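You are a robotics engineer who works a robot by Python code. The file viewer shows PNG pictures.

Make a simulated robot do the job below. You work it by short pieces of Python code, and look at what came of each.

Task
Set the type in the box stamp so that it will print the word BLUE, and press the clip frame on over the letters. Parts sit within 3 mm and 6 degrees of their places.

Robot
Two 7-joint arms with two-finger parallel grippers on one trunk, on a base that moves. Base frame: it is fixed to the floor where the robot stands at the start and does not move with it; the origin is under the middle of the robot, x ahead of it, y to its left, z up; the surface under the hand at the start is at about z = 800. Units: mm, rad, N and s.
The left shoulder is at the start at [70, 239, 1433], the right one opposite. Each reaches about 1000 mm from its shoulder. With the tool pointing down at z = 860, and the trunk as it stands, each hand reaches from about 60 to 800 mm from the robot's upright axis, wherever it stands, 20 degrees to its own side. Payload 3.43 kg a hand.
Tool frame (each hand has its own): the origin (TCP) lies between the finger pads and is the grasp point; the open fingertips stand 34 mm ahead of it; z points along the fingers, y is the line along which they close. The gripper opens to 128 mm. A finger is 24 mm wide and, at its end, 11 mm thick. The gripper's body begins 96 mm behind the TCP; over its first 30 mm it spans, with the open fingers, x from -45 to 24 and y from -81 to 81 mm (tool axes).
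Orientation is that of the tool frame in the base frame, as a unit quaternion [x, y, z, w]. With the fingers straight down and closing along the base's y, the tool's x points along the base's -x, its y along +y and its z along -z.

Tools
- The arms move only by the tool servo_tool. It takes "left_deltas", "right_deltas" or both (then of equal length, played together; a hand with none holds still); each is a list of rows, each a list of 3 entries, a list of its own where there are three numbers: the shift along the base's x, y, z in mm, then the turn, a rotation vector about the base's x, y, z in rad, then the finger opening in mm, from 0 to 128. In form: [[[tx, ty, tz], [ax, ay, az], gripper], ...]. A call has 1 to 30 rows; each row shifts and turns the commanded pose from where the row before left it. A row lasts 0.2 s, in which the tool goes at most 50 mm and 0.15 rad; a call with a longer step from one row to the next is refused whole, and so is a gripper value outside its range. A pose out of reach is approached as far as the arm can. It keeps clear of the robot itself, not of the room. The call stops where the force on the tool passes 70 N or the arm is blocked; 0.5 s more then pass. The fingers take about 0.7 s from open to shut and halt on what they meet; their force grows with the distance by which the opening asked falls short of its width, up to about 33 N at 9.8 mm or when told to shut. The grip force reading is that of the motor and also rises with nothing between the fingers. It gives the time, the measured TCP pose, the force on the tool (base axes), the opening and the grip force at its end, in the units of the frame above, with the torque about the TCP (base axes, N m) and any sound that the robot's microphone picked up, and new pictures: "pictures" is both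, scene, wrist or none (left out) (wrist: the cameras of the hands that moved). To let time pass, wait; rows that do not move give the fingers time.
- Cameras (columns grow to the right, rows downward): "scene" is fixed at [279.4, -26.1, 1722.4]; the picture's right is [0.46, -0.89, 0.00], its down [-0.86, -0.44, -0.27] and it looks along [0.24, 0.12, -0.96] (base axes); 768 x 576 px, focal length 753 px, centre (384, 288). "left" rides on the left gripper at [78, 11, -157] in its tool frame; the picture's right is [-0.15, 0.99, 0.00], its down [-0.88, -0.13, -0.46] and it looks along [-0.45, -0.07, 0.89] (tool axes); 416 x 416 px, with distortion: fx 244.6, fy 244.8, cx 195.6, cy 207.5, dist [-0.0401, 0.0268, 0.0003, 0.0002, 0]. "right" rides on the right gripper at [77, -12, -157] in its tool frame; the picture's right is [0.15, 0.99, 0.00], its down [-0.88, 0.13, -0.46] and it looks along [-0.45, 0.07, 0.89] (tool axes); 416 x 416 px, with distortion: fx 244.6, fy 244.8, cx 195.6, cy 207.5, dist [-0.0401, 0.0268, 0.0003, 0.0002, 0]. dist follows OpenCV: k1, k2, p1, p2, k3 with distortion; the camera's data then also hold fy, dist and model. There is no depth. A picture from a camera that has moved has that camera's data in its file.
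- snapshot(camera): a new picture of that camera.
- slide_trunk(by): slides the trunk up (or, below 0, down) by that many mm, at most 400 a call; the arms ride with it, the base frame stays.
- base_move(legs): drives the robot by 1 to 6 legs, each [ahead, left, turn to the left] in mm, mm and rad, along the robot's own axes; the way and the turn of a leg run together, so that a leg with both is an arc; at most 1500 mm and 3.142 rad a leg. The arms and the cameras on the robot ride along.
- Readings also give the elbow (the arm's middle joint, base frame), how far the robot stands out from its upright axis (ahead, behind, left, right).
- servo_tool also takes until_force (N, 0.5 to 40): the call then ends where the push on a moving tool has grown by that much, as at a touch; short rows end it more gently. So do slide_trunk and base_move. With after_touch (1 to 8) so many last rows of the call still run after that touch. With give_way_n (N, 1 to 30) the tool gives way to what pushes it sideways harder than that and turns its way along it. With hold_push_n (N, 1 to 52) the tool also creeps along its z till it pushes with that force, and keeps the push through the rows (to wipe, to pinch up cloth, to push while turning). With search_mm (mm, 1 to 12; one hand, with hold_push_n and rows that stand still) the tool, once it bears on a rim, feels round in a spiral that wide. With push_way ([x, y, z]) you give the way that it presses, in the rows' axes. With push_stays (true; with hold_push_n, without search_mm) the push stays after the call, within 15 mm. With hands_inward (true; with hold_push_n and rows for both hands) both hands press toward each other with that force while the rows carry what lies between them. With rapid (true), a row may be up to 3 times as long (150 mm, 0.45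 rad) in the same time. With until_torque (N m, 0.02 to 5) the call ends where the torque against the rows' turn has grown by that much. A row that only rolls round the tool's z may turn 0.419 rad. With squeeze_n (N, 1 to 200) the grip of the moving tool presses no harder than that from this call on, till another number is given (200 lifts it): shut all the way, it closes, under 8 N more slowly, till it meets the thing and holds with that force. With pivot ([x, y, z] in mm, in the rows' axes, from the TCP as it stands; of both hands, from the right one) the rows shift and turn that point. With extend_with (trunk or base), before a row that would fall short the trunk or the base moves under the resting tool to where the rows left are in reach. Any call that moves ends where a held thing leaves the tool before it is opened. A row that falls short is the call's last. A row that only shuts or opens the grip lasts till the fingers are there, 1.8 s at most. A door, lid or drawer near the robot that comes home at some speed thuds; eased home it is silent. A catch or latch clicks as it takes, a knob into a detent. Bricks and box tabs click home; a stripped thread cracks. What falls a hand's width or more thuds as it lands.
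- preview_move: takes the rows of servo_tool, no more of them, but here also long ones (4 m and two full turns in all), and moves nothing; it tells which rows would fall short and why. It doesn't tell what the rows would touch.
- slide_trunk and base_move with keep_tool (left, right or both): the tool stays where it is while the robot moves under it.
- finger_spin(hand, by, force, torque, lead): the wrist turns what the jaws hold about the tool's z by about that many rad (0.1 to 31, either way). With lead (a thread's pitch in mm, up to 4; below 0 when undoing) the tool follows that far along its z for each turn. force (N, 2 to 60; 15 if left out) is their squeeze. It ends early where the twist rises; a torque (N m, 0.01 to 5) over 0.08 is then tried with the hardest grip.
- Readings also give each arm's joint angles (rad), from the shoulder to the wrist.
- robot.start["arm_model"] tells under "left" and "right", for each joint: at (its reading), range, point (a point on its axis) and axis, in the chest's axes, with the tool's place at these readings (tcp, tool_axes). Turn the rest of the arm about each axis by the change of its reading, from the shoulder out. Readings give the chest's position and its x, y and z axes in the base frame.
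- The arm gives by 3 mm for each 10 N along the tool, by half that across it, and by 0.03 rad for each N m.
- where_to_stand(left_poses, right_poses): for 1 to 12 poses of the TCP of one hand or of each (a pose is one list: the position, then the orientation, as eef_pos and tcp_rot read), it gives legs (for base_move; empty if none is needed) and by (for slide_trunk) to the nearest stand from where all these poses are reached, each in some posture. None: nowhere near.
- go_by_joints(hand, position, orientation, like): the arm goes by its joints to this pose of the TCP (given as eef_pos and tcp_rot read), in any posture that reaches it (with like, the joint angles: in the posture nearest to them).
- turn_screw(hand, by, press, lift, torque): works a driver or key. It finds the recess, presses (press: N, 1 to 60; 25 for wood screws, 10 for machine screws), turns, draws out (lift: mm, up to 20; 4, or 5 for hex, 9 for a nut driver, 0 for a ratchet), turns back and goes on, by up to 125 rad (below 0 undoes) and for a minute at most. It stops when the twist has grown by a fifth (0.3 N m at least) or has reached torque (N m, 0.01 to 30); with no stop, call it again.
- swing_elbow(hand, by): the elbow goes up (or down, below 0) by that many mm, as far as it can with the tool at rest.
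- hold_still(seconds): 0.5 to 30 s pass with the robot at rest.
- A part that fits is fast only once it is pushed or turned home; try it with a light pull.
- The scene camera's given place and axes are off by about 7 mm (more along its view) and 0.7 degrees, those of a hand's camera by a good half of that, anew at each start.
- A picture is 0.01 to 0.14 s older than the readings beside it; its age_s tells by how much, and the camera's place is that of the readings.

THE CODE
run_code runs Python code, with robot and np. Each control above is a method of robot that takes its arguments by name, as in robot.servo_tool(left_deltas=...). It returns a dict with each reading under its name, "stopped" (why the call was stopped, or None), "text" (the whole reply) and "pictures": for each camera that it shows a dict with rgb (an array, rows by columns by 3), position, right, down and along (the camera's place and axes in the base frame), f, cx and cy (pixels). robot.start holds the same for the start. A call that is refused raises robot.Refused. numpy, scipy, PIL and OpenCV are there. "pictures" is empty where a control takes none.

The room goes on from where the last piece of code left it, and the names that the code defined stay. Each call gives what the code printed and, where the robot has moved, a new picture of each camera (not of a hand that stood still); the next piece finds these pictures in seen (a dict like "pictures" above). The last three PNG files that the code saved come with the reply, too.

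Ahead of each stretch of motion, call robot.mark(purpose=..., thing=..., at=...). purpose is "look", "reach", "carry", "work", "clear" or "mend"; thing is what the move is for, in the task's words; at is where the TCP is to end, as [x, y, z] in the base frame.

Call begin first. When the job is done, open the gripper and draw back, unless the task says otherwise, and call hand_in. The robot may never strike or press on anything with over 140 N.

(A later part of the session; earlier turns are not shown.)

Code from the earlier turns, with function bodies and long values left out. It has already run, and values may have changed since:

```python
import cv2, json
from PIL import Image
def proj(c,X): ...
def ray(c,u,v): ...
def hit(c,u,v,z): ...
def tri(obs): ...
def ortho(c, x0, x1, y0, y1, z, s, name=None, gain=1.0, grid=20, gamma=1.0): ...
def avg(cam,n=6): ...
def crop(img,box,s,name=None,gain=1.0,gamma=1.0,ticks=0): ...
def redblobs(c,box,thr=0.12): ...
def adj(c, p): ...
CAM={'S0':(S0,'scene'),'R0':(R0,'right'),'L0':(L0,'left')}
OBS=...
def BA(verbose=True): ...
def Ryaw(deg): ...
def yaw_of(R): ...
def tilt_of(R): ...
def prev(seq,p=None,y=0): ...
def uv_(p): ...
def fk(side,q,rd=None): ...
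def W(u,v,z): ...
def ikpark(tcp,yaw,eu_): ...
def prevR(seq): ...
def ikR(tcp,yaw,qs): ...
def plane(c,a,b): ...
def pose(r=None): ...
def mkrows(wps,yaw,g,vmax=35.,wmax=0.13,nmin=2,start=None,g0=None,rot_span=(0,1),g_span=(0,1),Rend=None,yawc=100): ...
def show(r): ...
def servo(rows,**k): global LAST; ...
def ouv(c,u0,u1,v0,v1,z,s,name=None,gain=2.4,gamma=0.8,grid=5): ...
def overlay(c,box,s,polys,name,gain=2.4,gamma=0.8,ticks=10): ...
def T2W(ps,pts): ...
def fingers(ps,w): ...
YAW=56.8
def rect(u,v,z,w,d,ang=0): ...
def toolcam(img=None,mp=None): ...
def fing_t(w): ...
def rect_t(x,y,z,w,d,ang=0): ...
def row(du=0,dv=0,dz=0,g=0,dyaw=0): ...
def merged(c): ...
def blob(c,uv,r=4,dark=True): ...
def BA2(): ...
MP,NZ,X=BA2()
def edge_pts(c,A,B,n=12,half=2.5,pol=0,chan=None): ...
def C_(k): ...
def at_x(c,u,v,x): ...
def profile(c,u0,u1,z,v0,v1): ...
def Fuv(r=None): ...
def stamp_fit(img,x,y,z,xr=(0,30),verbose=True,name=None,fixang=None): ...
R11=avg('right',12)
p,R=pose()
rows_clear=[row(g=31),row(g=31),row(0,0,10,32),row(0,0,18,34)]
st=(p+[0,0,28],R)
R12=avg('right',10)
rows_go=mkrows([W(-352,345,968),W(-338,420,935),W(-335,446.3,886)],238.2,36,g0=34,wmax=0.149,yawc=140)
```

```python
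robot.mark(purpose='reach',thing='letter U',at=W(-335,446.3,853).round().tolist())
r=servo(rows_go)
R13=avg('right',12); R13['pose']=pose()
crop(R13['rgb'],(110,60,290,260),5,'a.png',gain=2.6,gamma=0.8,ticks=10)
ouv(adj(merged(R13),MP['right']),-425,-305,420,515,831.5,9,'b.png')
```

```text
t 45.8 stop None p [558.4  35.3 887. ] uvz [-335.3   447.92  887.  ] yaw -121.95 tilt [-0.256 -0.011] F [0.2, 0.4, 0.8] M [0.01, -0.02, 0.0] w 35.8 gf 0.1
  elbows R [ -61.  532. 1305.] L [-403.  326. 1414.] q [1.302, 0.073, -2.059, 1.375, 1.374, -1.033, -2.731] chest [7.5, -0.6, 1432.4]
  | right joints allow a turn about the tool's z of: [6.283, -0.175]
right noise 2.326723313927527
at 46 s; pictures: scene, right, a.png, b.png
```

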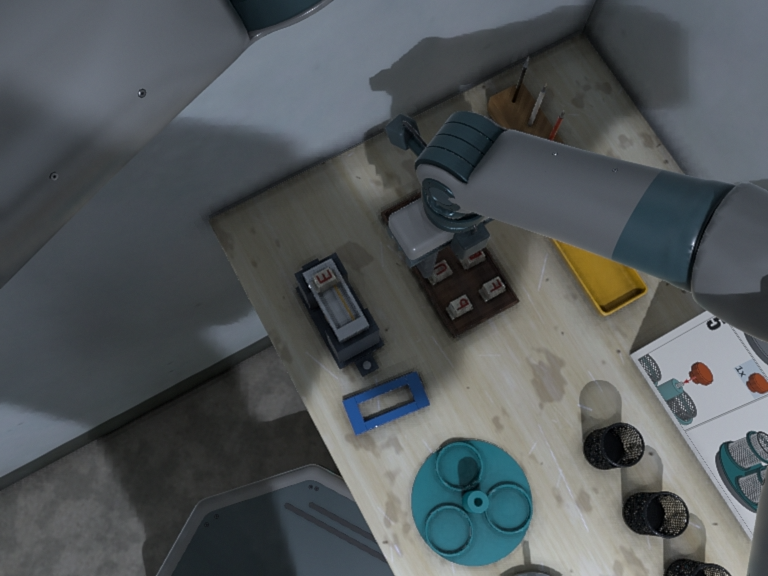

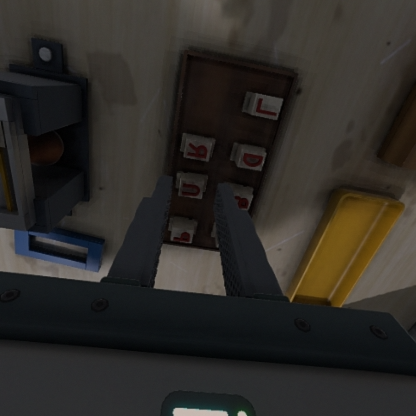

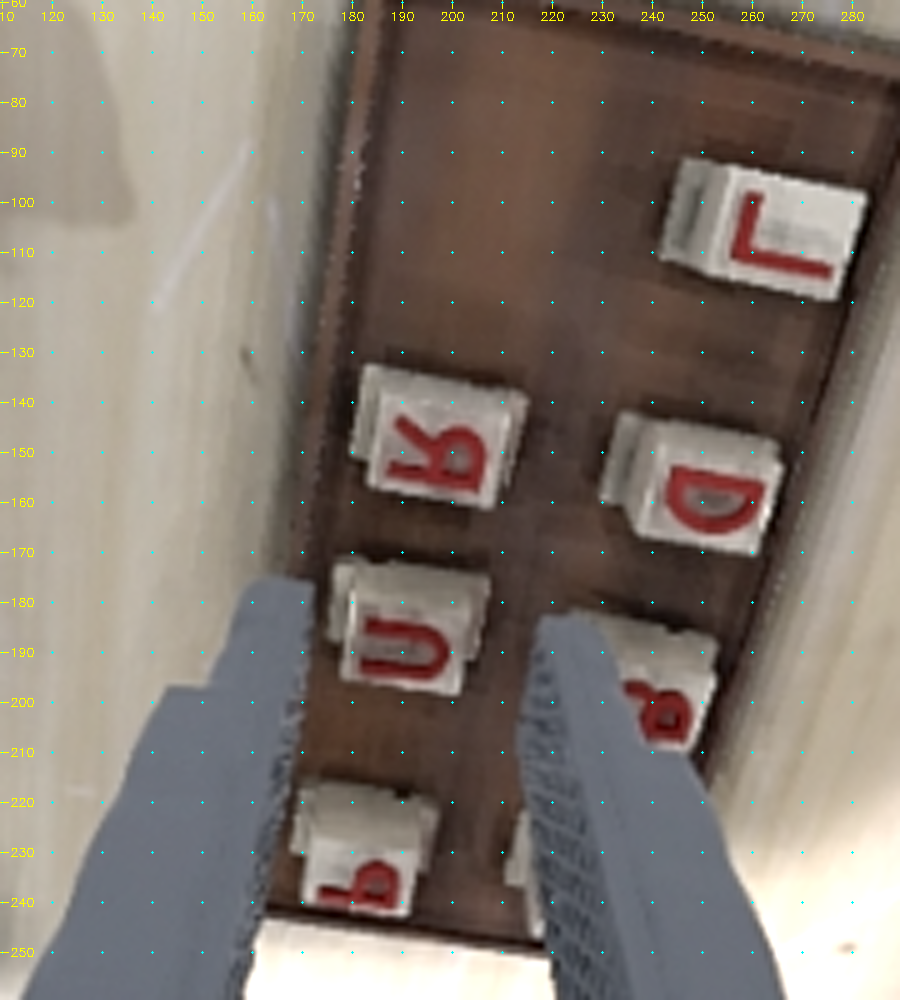

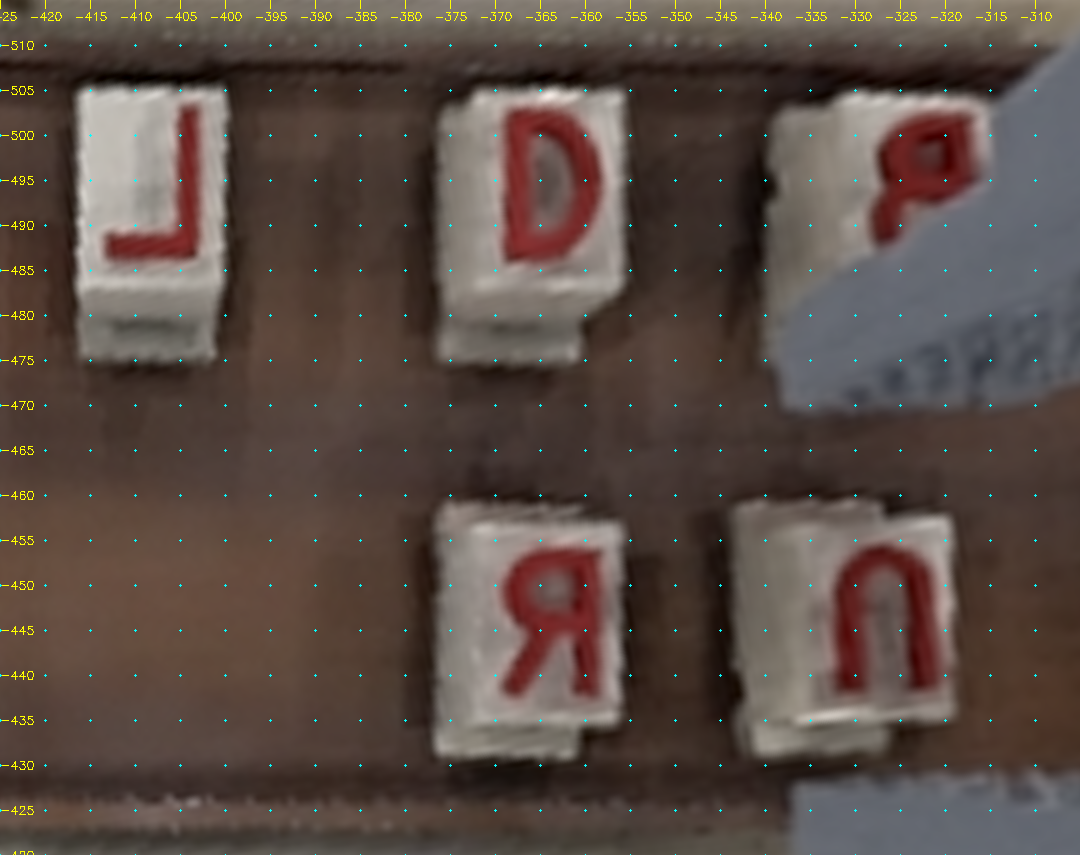

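```python
CAM['R13']=(merged(R13),'right')
for n,uv in {'Lc':(257.7,111.3),'D':(252.3,159.3),'Rl':(201.3,151.8),'U':(190.6,189.3)}.items(): OBS[n]['R13']=uv
c=adj(CAM['R13'][0],MP['right'])
for n,dark,rr in (('spot1',True,4),('spot2',True,4)):
    uv=proj(c,X[n]); b=blob(c,uv,rr,dark); print(n,uv,np.round(b,2))
    if np.linalg.norm(uv-b)<3.5: OBS[n]['R13']=b
MP,NZ,X=BA2()
TC=toolcam(R13['rgb']); print(TC['position'],hit(TC,192,206,21))
print('U letter in tool',hit(TC,190.6,189.3,887-X['U'][2]))
def otool(img,x0,x1,y0,y1,z,s,name,gain=2.8,grid=5):
    # right = +x (camera side), up = -y
    c=toolcam(img); xs=x0+(np.arange(int((x1-x0)*s))+.5)/s; ys=y0+(np.arange(int((y1-y0)*s))+.5)/s
    YY,XX=np.meshgrid(ys,xs,indexing='ij'); uv=proj(c,np.stack([XX,YY,np.full_like(XX,z)],-1)).astype(np.float32)
    im=cv2.remap(np.asarray(img,np.float32),uv[...,0],uv[...,1],cv2.INTER_CUBIC); im=(255*np.clip(im/255.*gain,0,1)**.8).astype(np.uint8).copy()
    for y in range(int(np.ceil(y0/grid)*grid),int(y1),grid):
        r_=int((y-y0)*s); cv2.putText(im,str(y),(2,r_+4),0,0.4,(255,255,0),1)
        for x in range(int(np.ceil(x0/grid)*grid),int(x1),grid): cv2.circle(im,(int((x-x0)*s),r_),1,(0,255,255),-1)
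    for x in range(int(np.ceil(x0/grid)*grid),int(x1),grid): cv2.putText(im,str(x),(int((x-x0)*s)-8,12),0,0.4,(255,255,0),1)
    Image.fromarray(im).save(name)
otool(R13['rgb'],-30,30,-25,25,887-831.5,14,'a.png')
otool(R11['rgb'],-30,30,-25,25,20.5,14,'b.png')
```

```text
spot1 [100.881 186.61 ] [100.11 188.04]
spot2 [298.315  89.599] [296.98  90.93]
cost 80.63212366230417 267
scene [-3.3  1.5 -8.4] [-0.21  0.53 -0.14] sd [2.9 2.5 2.7] [0.15 0.18 0.17]
left [-0.9  1.5 -1.7] [-0.12 -0.21  0.14] sd [1.6 1.8 2. ] [0.24 0.24 0.23]
right [ 0.5 -4.1  1.8] [ 0.04  0.35 -0.05] sd [0.4 1.  1.6] [0.12 0.11 0.15]
R0 [ 0.  -0.   0.6] [0.01 0.   0.01]
L0 [-0.1  0.1 -0.1] [-0.01 -0.02  0.01]
R2 [ 0.2  0.2 -0.3] [-0.    0.02 -0.  ]
R3 [-0.5 -0.3  0.1] [0.02 0.   0.02]
R4 [ 0.1 -0.   0.4] [-0.    0.01 -0.  ]
R6 [ 0.3  0.2 -1.1] [-0.02 -0.03 -0.08]
R13 [-0.  -0.2  0.1] [0.01 0.02 0.04]
sLN [-389.7  290.6  888.4]
sLF [-389.8  329.2  888.6]
sRF [-297.6  328.7  888.6]
sRN [-297.1  290.5  888.6]
hLN [-376.1  294.3  888.6]
hLF [-376.2  324.9  888.7]
hRF [-311.5  324.8  888.6]
hRN [-311.6  294.3  888.6]
bolt [-271.8  309.2  806.4]
spot1 [-300.   352.8  800.1]
spot2 [-425.   526.4  800. ]
fNL [-247.2  261.1  810.2]
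fFL [-234.9  358.4  810.1]
fFR [-191.2  352.3  810.1]
fNR [-203.   255.3  810.1]
Lc [-404.2  487.4  833.9]
D [-365.5  494.   833.7]
B [-323.6  492.9  833.8]
Rl [-365.2  449.4  833.9]
U [-328.4  446.   833.7]
E [-404.9  443.6  833.7]
trayRN [-247.   422.4  809.4]
[  81.101  -11.256 -153.522] [-6.324  0.009 21.   ]
U letter in tool [-5.762 -1.626 53.313]
at 46 s; pictures: a.png, b.png
```

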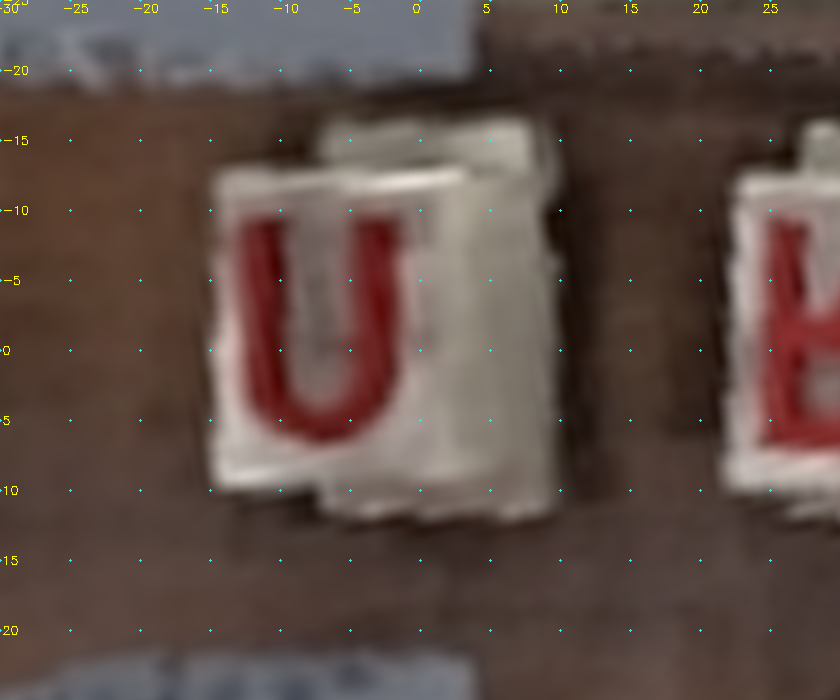

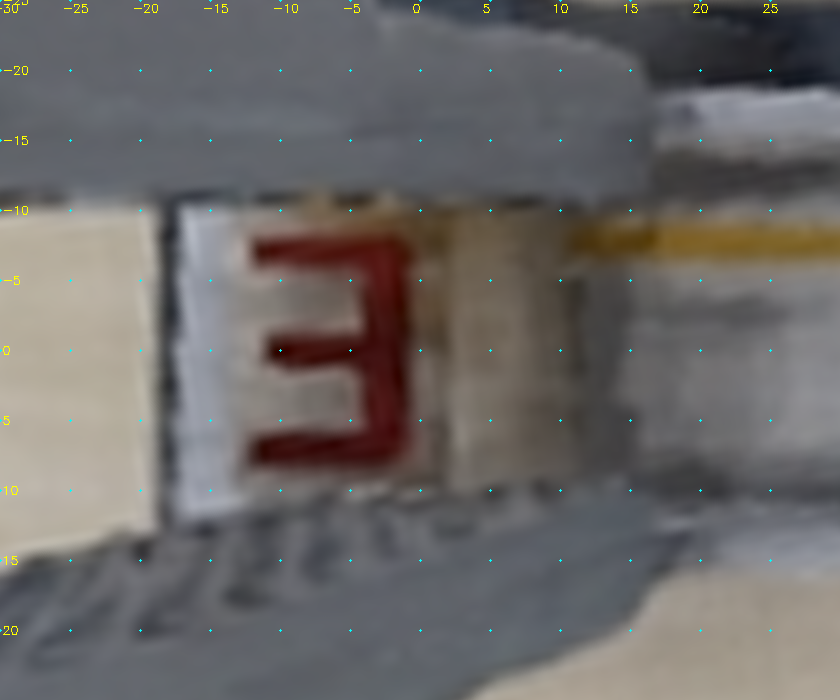

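```python
r=servo([row(0.2,-1.0,-8,35),row(0,-0.6,-12,34),row(0,0,-10,33),row(0,0,-4,33)])
R14=avg('right',8); R14['pose']=pose()
otool(R14['rgb'],-30,30,-25,25,21,14,'a.png')
```

```text
t 47.1 stop None p [555.3  36.4 851.1] uvz [-334.52  444.72  851.1 ] yaw -121.95 tilt [-0.312  0.089] F [-0.2, -0.2, 0.2] M [0.02, 0.02, -0.02] w 33.1 gf 0.1
  elbows R [ -66.  527. 1279.] L [-403.  326. 1414.] q [1.239, 0.052, -2.07, 1.295, 1.351, -1.002, -2.761] chest [7.4, -0.5, 1432.4]
  | right joints allow a turn about the tool's z of: [6.283, -0.175]
right noise 2.167273991491889
at 47 s; pictures: scene, right, a.png
```

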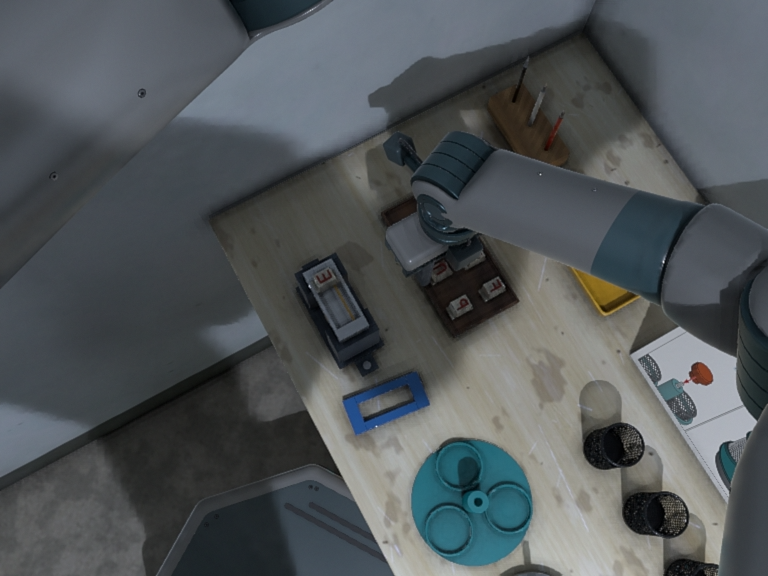

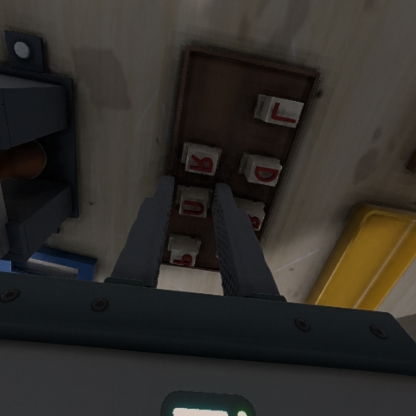

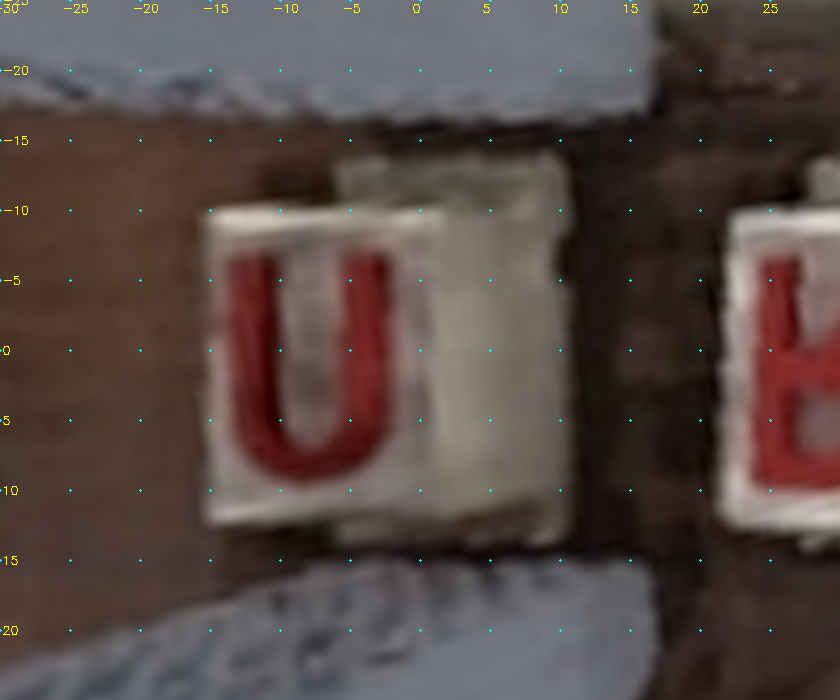

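```python
r=servo([row(0.3,0.9,0.7,30),row(g=10)])
R15=avg('right',8); R15['pose']=pose()
otool(R15['rgb'],-30,30,-25,25,20.5,14,'a.png')
p,_=pose()
rows=mkrows([p+[0,0,25],W(-336,420,935),W(-340,350,968),W(-343,309.4,946)],YAW,10,g0=10,wmax=0.149,rot_span=(0.05,1),yawc=140)
print(len(rows),robot.preview_move(right_deltas=rows)['text'])
```

```text
t 47.8 stop None p [555.4  36.3 851.8] uvz [-334.49  444.86  851.8 ] yaw -121.85 tilt [-0.1   -0.056] F [-0.3, -0.2, -0.3] M [0.02, -0.02, 0.01] w 20.9 gf 33.3
  elbows R [ -63.  518. 1278.] L [-403.  326. 1414.] q [1.243, 0.054, -2.072, 1.304, 1.34, -1.002, -2.751] chest [7.4, -0.5, 1432.4]
  | right joints allow a turn about the tool's z of: [6.283, -0.175]
right noise 2.3980986698997278
27 every row is in reach
at 48 s; pictures: scene, right, a.png
```

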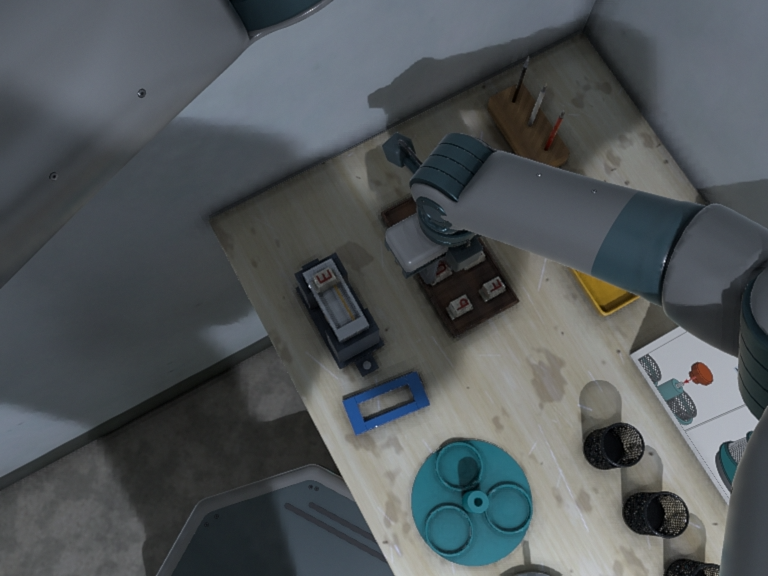

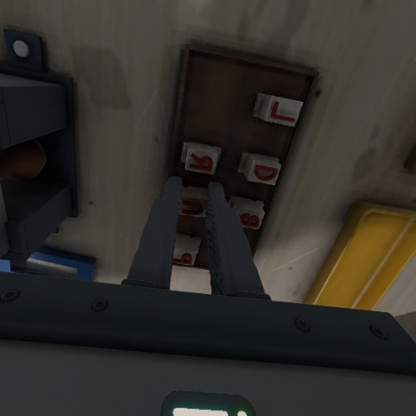

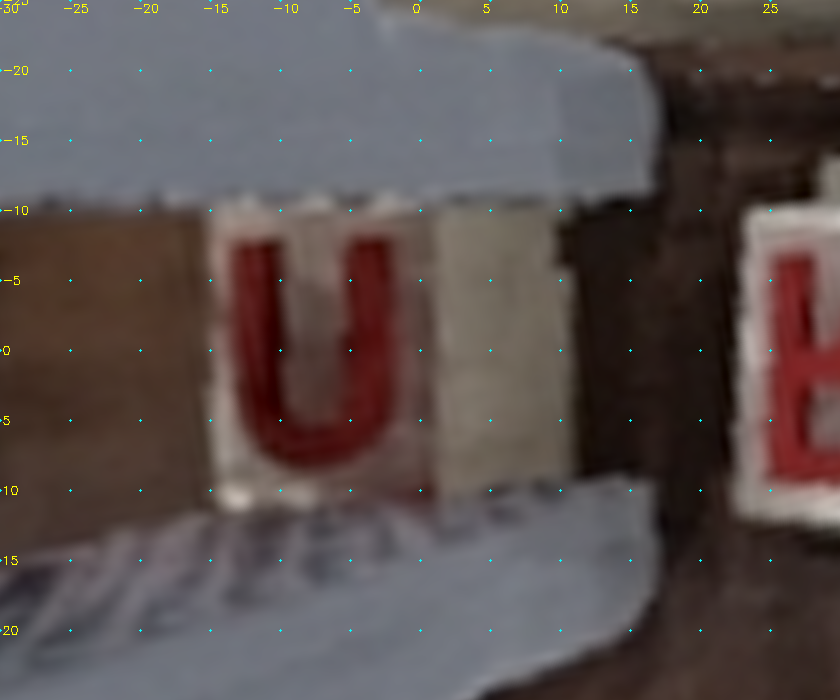

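```python
rows=mkrows([p+[0,0,25],W(-336,420,935),W(-340,355,968),W(-342,309.4,958)],YAW,10,g0=10,wmax=0.149,rot_span=(0.06,1),yawc=140)
robot.mark(purpose='carry',thing='letter U',at=W(-345.5,309.4,926).round().tolist())
r=servo(rows)
R16=avg('right',10); R16['pose']=pose()
zt=pose()[0][2]-888.6
sx,sy,sa=stamp_fit(R16['rgb'],-343.8-uv_(pose()[0])[0],uv_(pose()[0])[1]-309.5,zt,xr=(12,30),name='a.png')
otool(R16['rgb'],-30,30,-25,25,20.5,14,'b.png')
```

```text
t 53.9 stop None p [448.2 114.6 958.9] uvz [-341.31  312.29  958.9 ] yaw 56.97 tilt [-0.311  0.092] F [0.7, -0.7, -0.1] M [0.01, 0.02, -0.03] w 20.9 gf 33.0
  elbows R [ -69.  504. 1254.] L [-403.  326. 1414.] q [1.161, 0.024, -1.751, 1.67, 1.14, -1.436, 0.719] chest [7.2, -0.9, 1432.2]
  | right joints allow a turn about the tool's z of: [2.793, -3.84]
right noise 2.6431215482944608
slot centre in tool -2.67 2.23 ang 0.62 width/len excess [-0.11 -0.26] {'o-': 24, 'o+': 24, 'ie': 12, 'oe': 12}
at 54 s; pictures: scene, right, a.png, b.png
```

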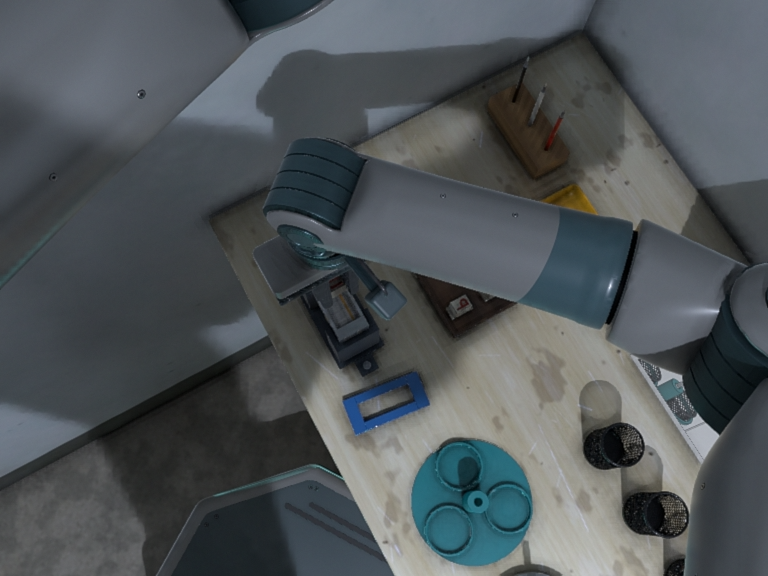

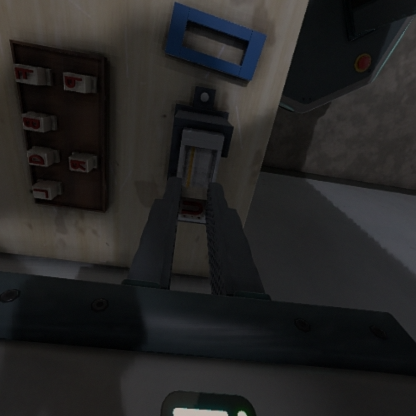

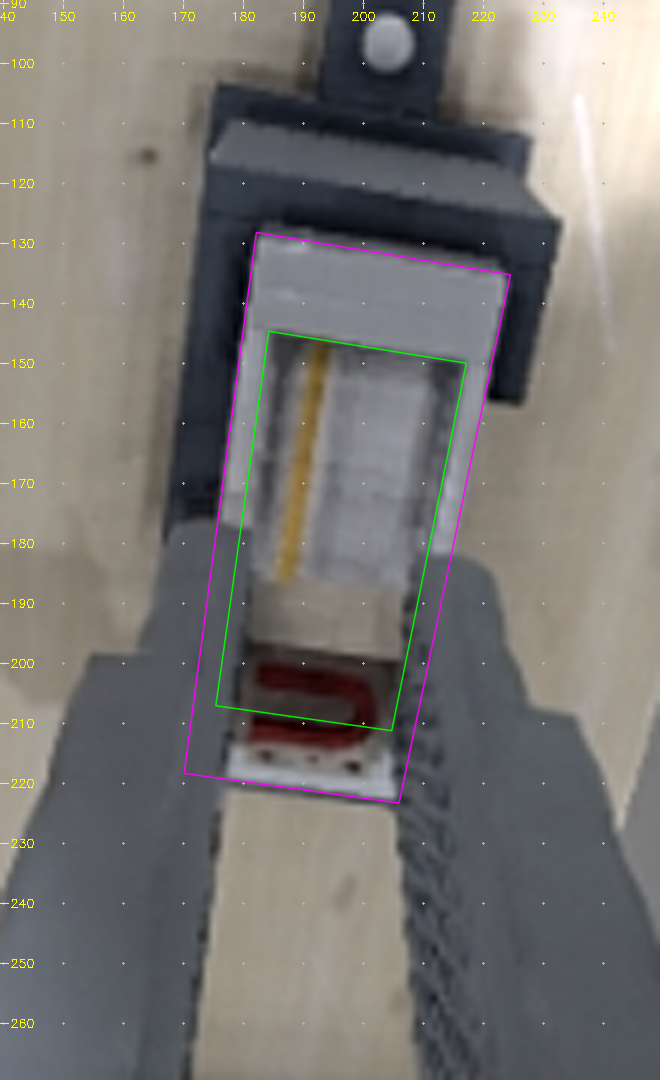

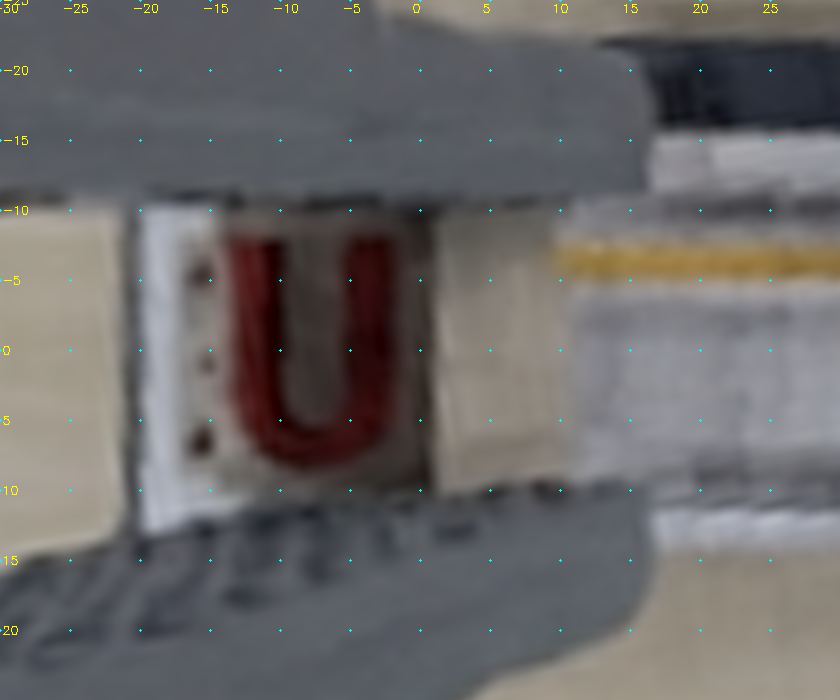

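```python
r=servo([row(-0.8,-1.5,-5,10,-0.3),row(-0.5,-0.6,-10,10),row(0,0,-7,10)])
R17=avg('right',10); R17['pose']=pose()
zt=pose()[0][2]-888.6
sx,sy,sa=stamp_fit(R17['rgb'],-1.4,0,zt,xr=(14,30),name='a.png')
otool(R17['rgb'],-40,50,-25,25,zt,11,'b.png')
```

```text
t 55.0 stop None p [447.6 118.3 937.7] uvz [-344.08  309.76  937.7 ] yaw 56.36 tilt [-0.357 -0.061] F [0.2, 0.0, -0.2] M [-0.02, 0.06, 0.0] w 20.9 gf 33.1
  elbows R [ -71.  499. 1248.] L [-403.  326. 1414.] q [1.138, 0.01, -1.778, 1.627, 1.122, -1.4, 0.716] chest [7.2, -1.0, 1432.7]
  | right joints allow a turn about the tool's z of: [2.967, -3.84]
right noise 1.4814247713819986
slot centre in tool -0.07 -0.15 ang -0.19 width/len excess [-0.08 -0.29] {'o-': 24, 'o+': 24, 'ie': 12, 'oe': 12}
at 55 s; pictures: scene, right, a.png, b.png
```

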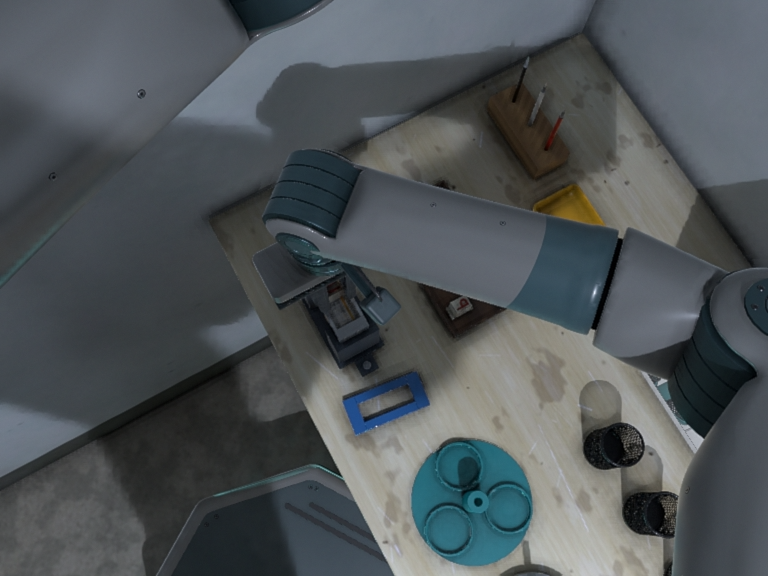

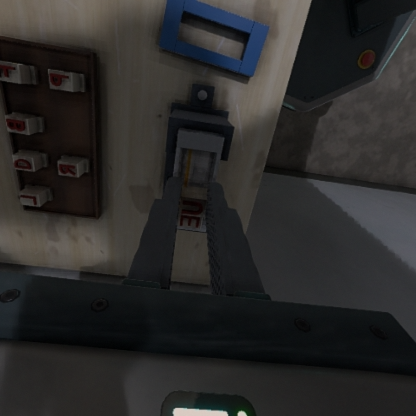

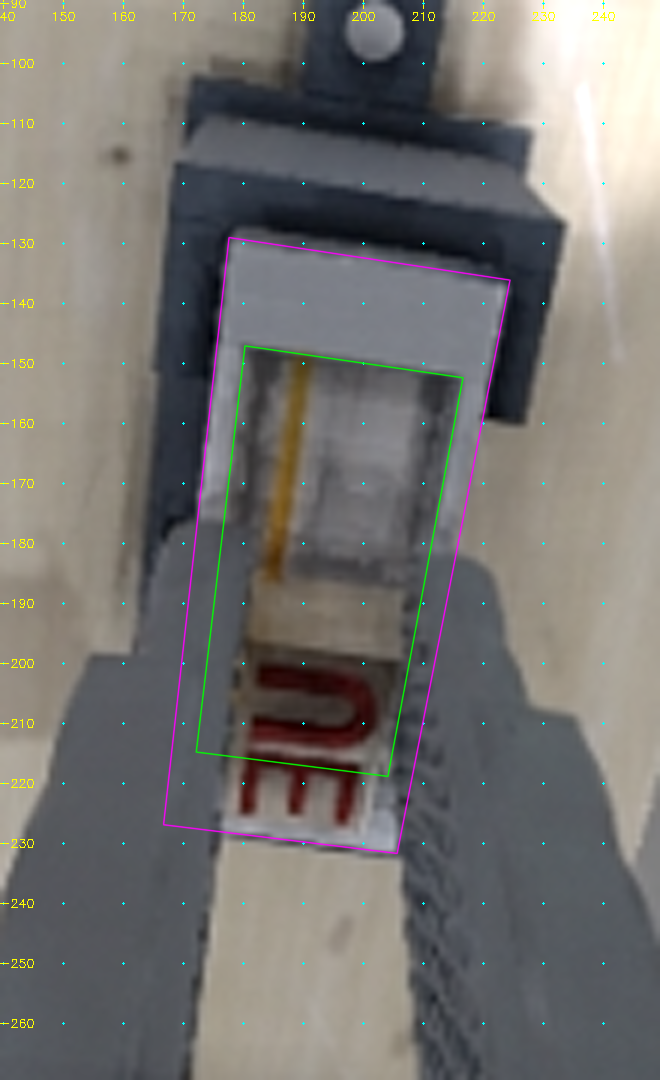

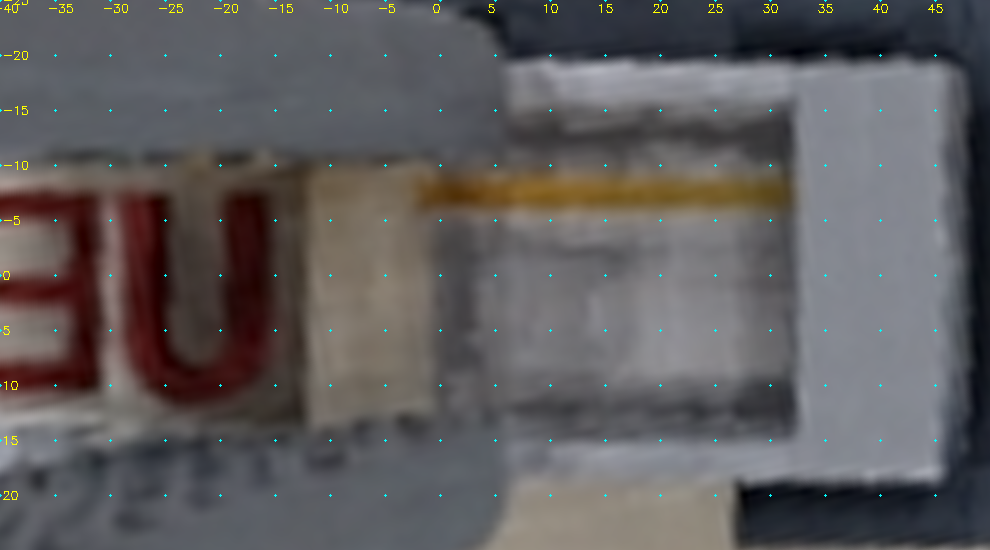

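```python
r=servo([row(0.2,0.1,-2,10,0.2)]+[row(0,0,-2.4,10)]*4+[row(g=10)]*2,until_force=8)
print('F uvz',Fuv())
R18=avg('right',10); R18['pose']=pose()
zt=pose()[0][2]-888.6
sx,sy,sa=stamp_fit(R18['rgb'],0,0,zt,xr=(16,30),name='a.png')
```

```text
t 56.5 stop None p [446.9 117.  928.1] uvz [-342.61  309.89  928.1 ] yaw 56.36 tilt [-0.357 -0.061] F [1.0, 0.2, 0.2] M [0.0, 0.0, -0.02] w 20.9 gf 32.9
  elbows R [ -72.  493. 1240.] L [-403.  326. 1414.] q [1.124, 0.009, -1.787, 1.611, 1.108, -1.389, 0.71] chest [7.2, -0.9, 1432.7]
  | right joints allow a turn about the tool's z of: [2.967, -3.84]
F uvz [-0.7  0.7  0.2]
right noise 2.5223281346845714
slot centre in tool 0.12 -0.41 ang -0.12 width/len excess [-0.11  0.78] {'o-': 24, 'o+': 22, 'ie': 12, 'oe': 12}
at 57 s; pictures: scene, right, a.png
```

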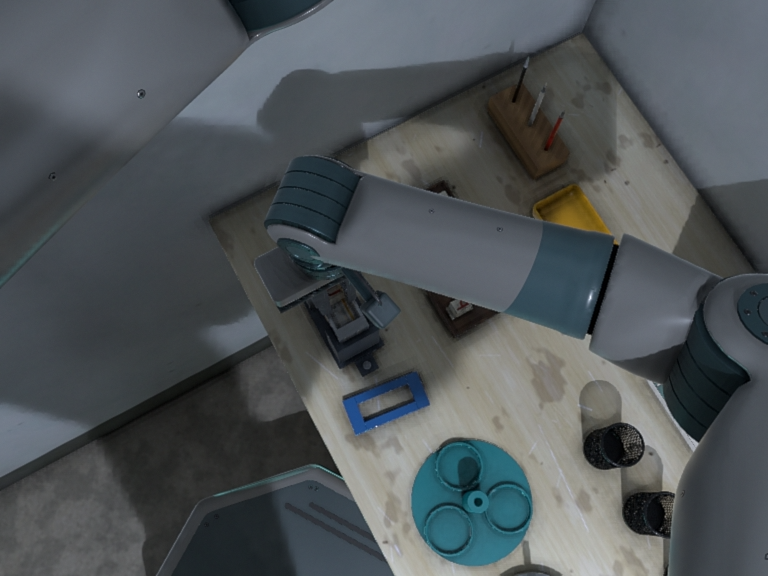

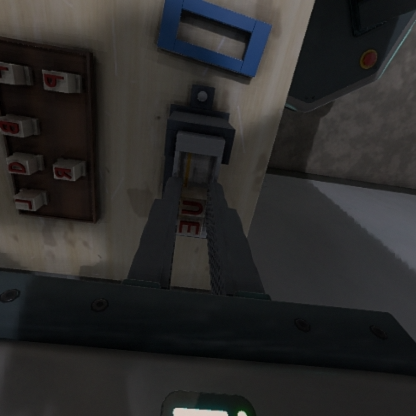

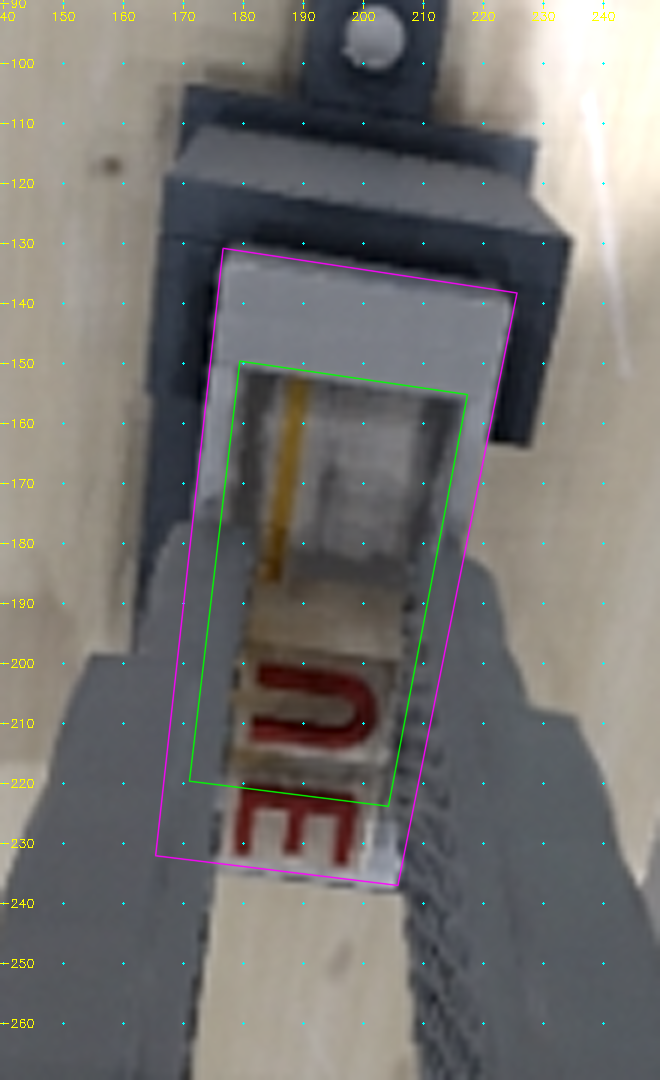

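```python
robot.mark(purpose='work',thing='letter U',at=W(-346,309.6,926).round().tolist())
r=servo([row(-1.8,0.2,-0.6,10,0.1),row(-1.9,0,-0.6,10),row(g=10),row(g=10)])
print('F uvz',Fuv())
R19=avg('right',10); R19['pose']=pose()
zt=pose()[0][2]-888.6
sx,sy,sa=stamp_fit(R19['rgb'],2,0,zt,xr=(16,30))
otool(R19['rgb'],-40,30,-25,25,19.7,14,'b.png')
```

```text
t 57.7 stop None p [448.2 120.5 925.7] uvz [-346.25  309.06  925.7 ] yaw 56.97 tilt [-0.411  0.037] F [0.9, 0.1, -0.8] M [-0.01, -0.02, -0.01] w 20.9 gf 32.6
  elbows R [ -72.  495. 1240.] L [-403.  326. 1414.] q [1.122, 0.002, -1.787, 1.595, 1.112, -1.386, 0.693] chest [7.2, -0.9, 1432.7]
  | right joints allow a turn about the tool's z of: [2.967, -3.84]
F uvz [-0.6  0.7 -0.8]
right noise 2.145639802786586
slot centre in tool 2.8 -0.15 ang 0.35 width/len excess [-0.18 -0.22] {'o-': 24, 'o+': 22, 'ie': 12, 'oe': 12}
at 58 s; pictures: scene, b.png
```

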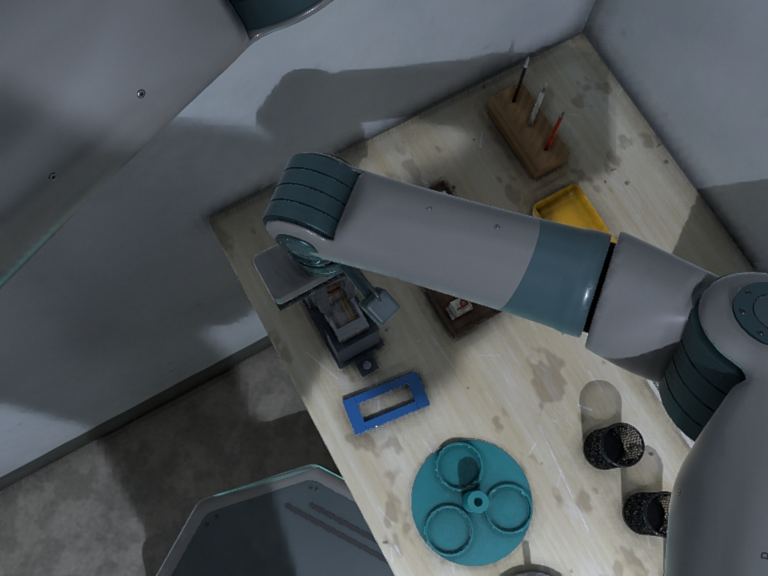

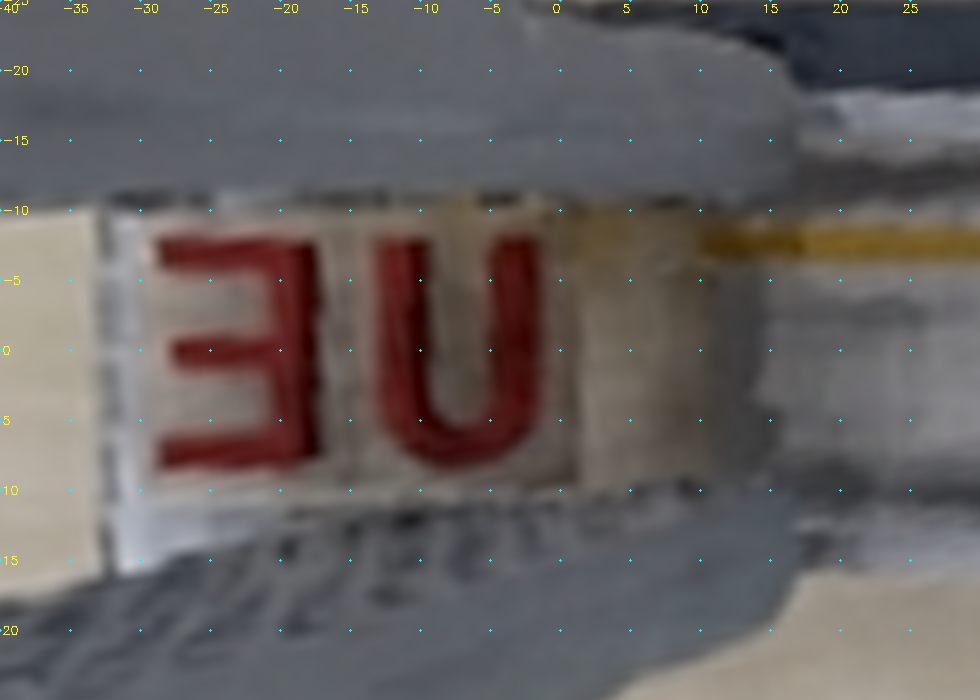

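```python
r=servo([row(-1.3,0,-1.0,10),row(g=10),row(g=10)])
print('F uvz',Fuv())
R20=avg('right',10); R20['pose']=pose()
zt=pose()[0][2]-888.6
sx,sy,sa=stamp_fit(R20['rgb'],3,0,zt,xr=(16,30))
otool(R20['rgb'],-40,30,-25,25,19.7,14,'b.png')
```

```text
t 58.3 stop None p [449.  121.1 925.4] uvz [-347.19  309.4   925.4 ] yaw 56.72 tilt [-0.411  0.038] F [-0.7, -1.4, 4.0] M [-0.04, -0.01, -0.01] w 20.9 gf 33.1
  elbows R [ -75.  494. 1237.] L [-403.  326. 1414.] q [1.122, 0.0, -1.787, 1.59, 1.112, -1.386, 0.691] chest [6.5, -1.1, 1431.2]
  | right joints allow a turn about the tool's z of: [2.967, -3.84]
F uvz [1.6 0.2 4. ]
right noise 2.0987025557201027
slot centre in tool 3.92 -0.3 ang 0.32 width/len excess [-0.15  0.67] {'o-': 24, 'o+': 21, 'ie': 12, 'oe': 12}
at 58 s; pictures: scene, b.png
```

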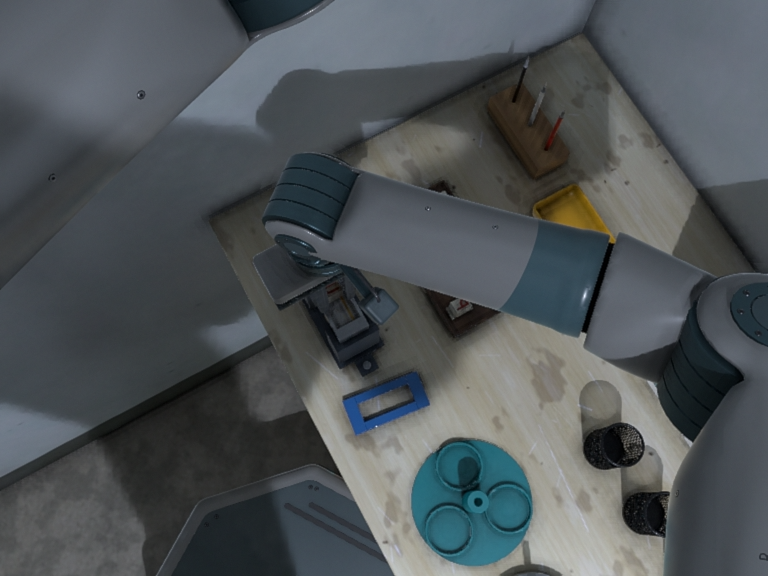

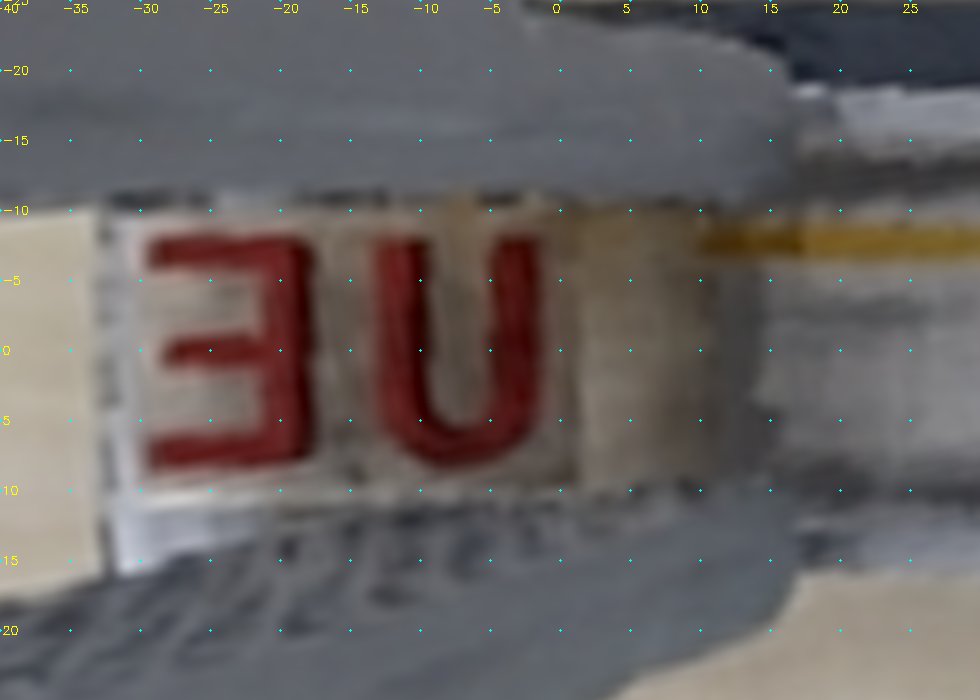

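```python
p,R=pose()
robot.mark(purpose='clear',thing='letter U',at=(p+[0,0,28]).round().tolist())
r=servo([row(0.3,0,0.6,31),row(g=31),row(0,0,10,32),row(0,0,18,34)])
R21=avg('right',8); R21['pose']=pose()
robot.mark(purpose='reach',thing='letter L',at=W(-402.5,494.1,853).round().tolist())
r=servo(mkrows([W(-358,350,962),W(-392,460,925),W(-402.5,494.1,886)],57.3,35,g0=34))
R22=avg('right',8); R22['pose']=pose()
otool(R22['rgb'],-30,30,-25,25,pose()[0][2]-832.3,14,'a.png')
zt=R21['pose'][0][2]-888.6
stamp_fit(R21['rgb'],3,0,zt,xr=(10,30))
otool(R21['rgb'],-45,55,-25,25,zt-18,10,'b.png')
```

```text
t 60.1 stop None p [449.  122.3 951.3] uvz [-348.19  308.74  951.3 ] yaw 56.87 tilt [-0.055  0.101] F [0.4, -0.4, 1.0] M [-0.02, 0.0, 0.0] w 33.7 gf 0.0
  elbows R [ -75.  500. 1253.] L [-403.  326. 1414.] q [1.154, 0.009, -1.759, 1.642, 1.131, -1.422, 0.716] chest [6.9, 0.6, 1431.4]
  | right joints allow a turn about the tool's z of: [2.793, -3.84]
right noise 3.767486625349848
t 62.4 stop None p [635.6  66.5 885.9] uvz [-403.68  495.43  885.9 ] yaw 57.23 tilt [-0.201 -0.11 ] F [-0.2, 0.8, 0.6] M [-0.03, -0.01, 0.03] w 33.7 gf 0.1
  elbows R [ -86.  482. 1242.] L [-405.  327. 1415.] q [1.124, -0.03, -1.693, 0.96, 1.246, -1.237, 0.073] chest [8.5, -0.7, 1434.0]
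  | right joints allow a turn about the tool's z of: [3.316, -2.967]
right noise 3.3458009298719564
slot centre in tool 4.81 0.4 ang 0.34 width/len excess [-0.15  0.55] {'o-': 24, 'o+': 24, 'ie': 12, 'oe': 12}
at 62 s; pictures: scene, right, a.png, b.png
```

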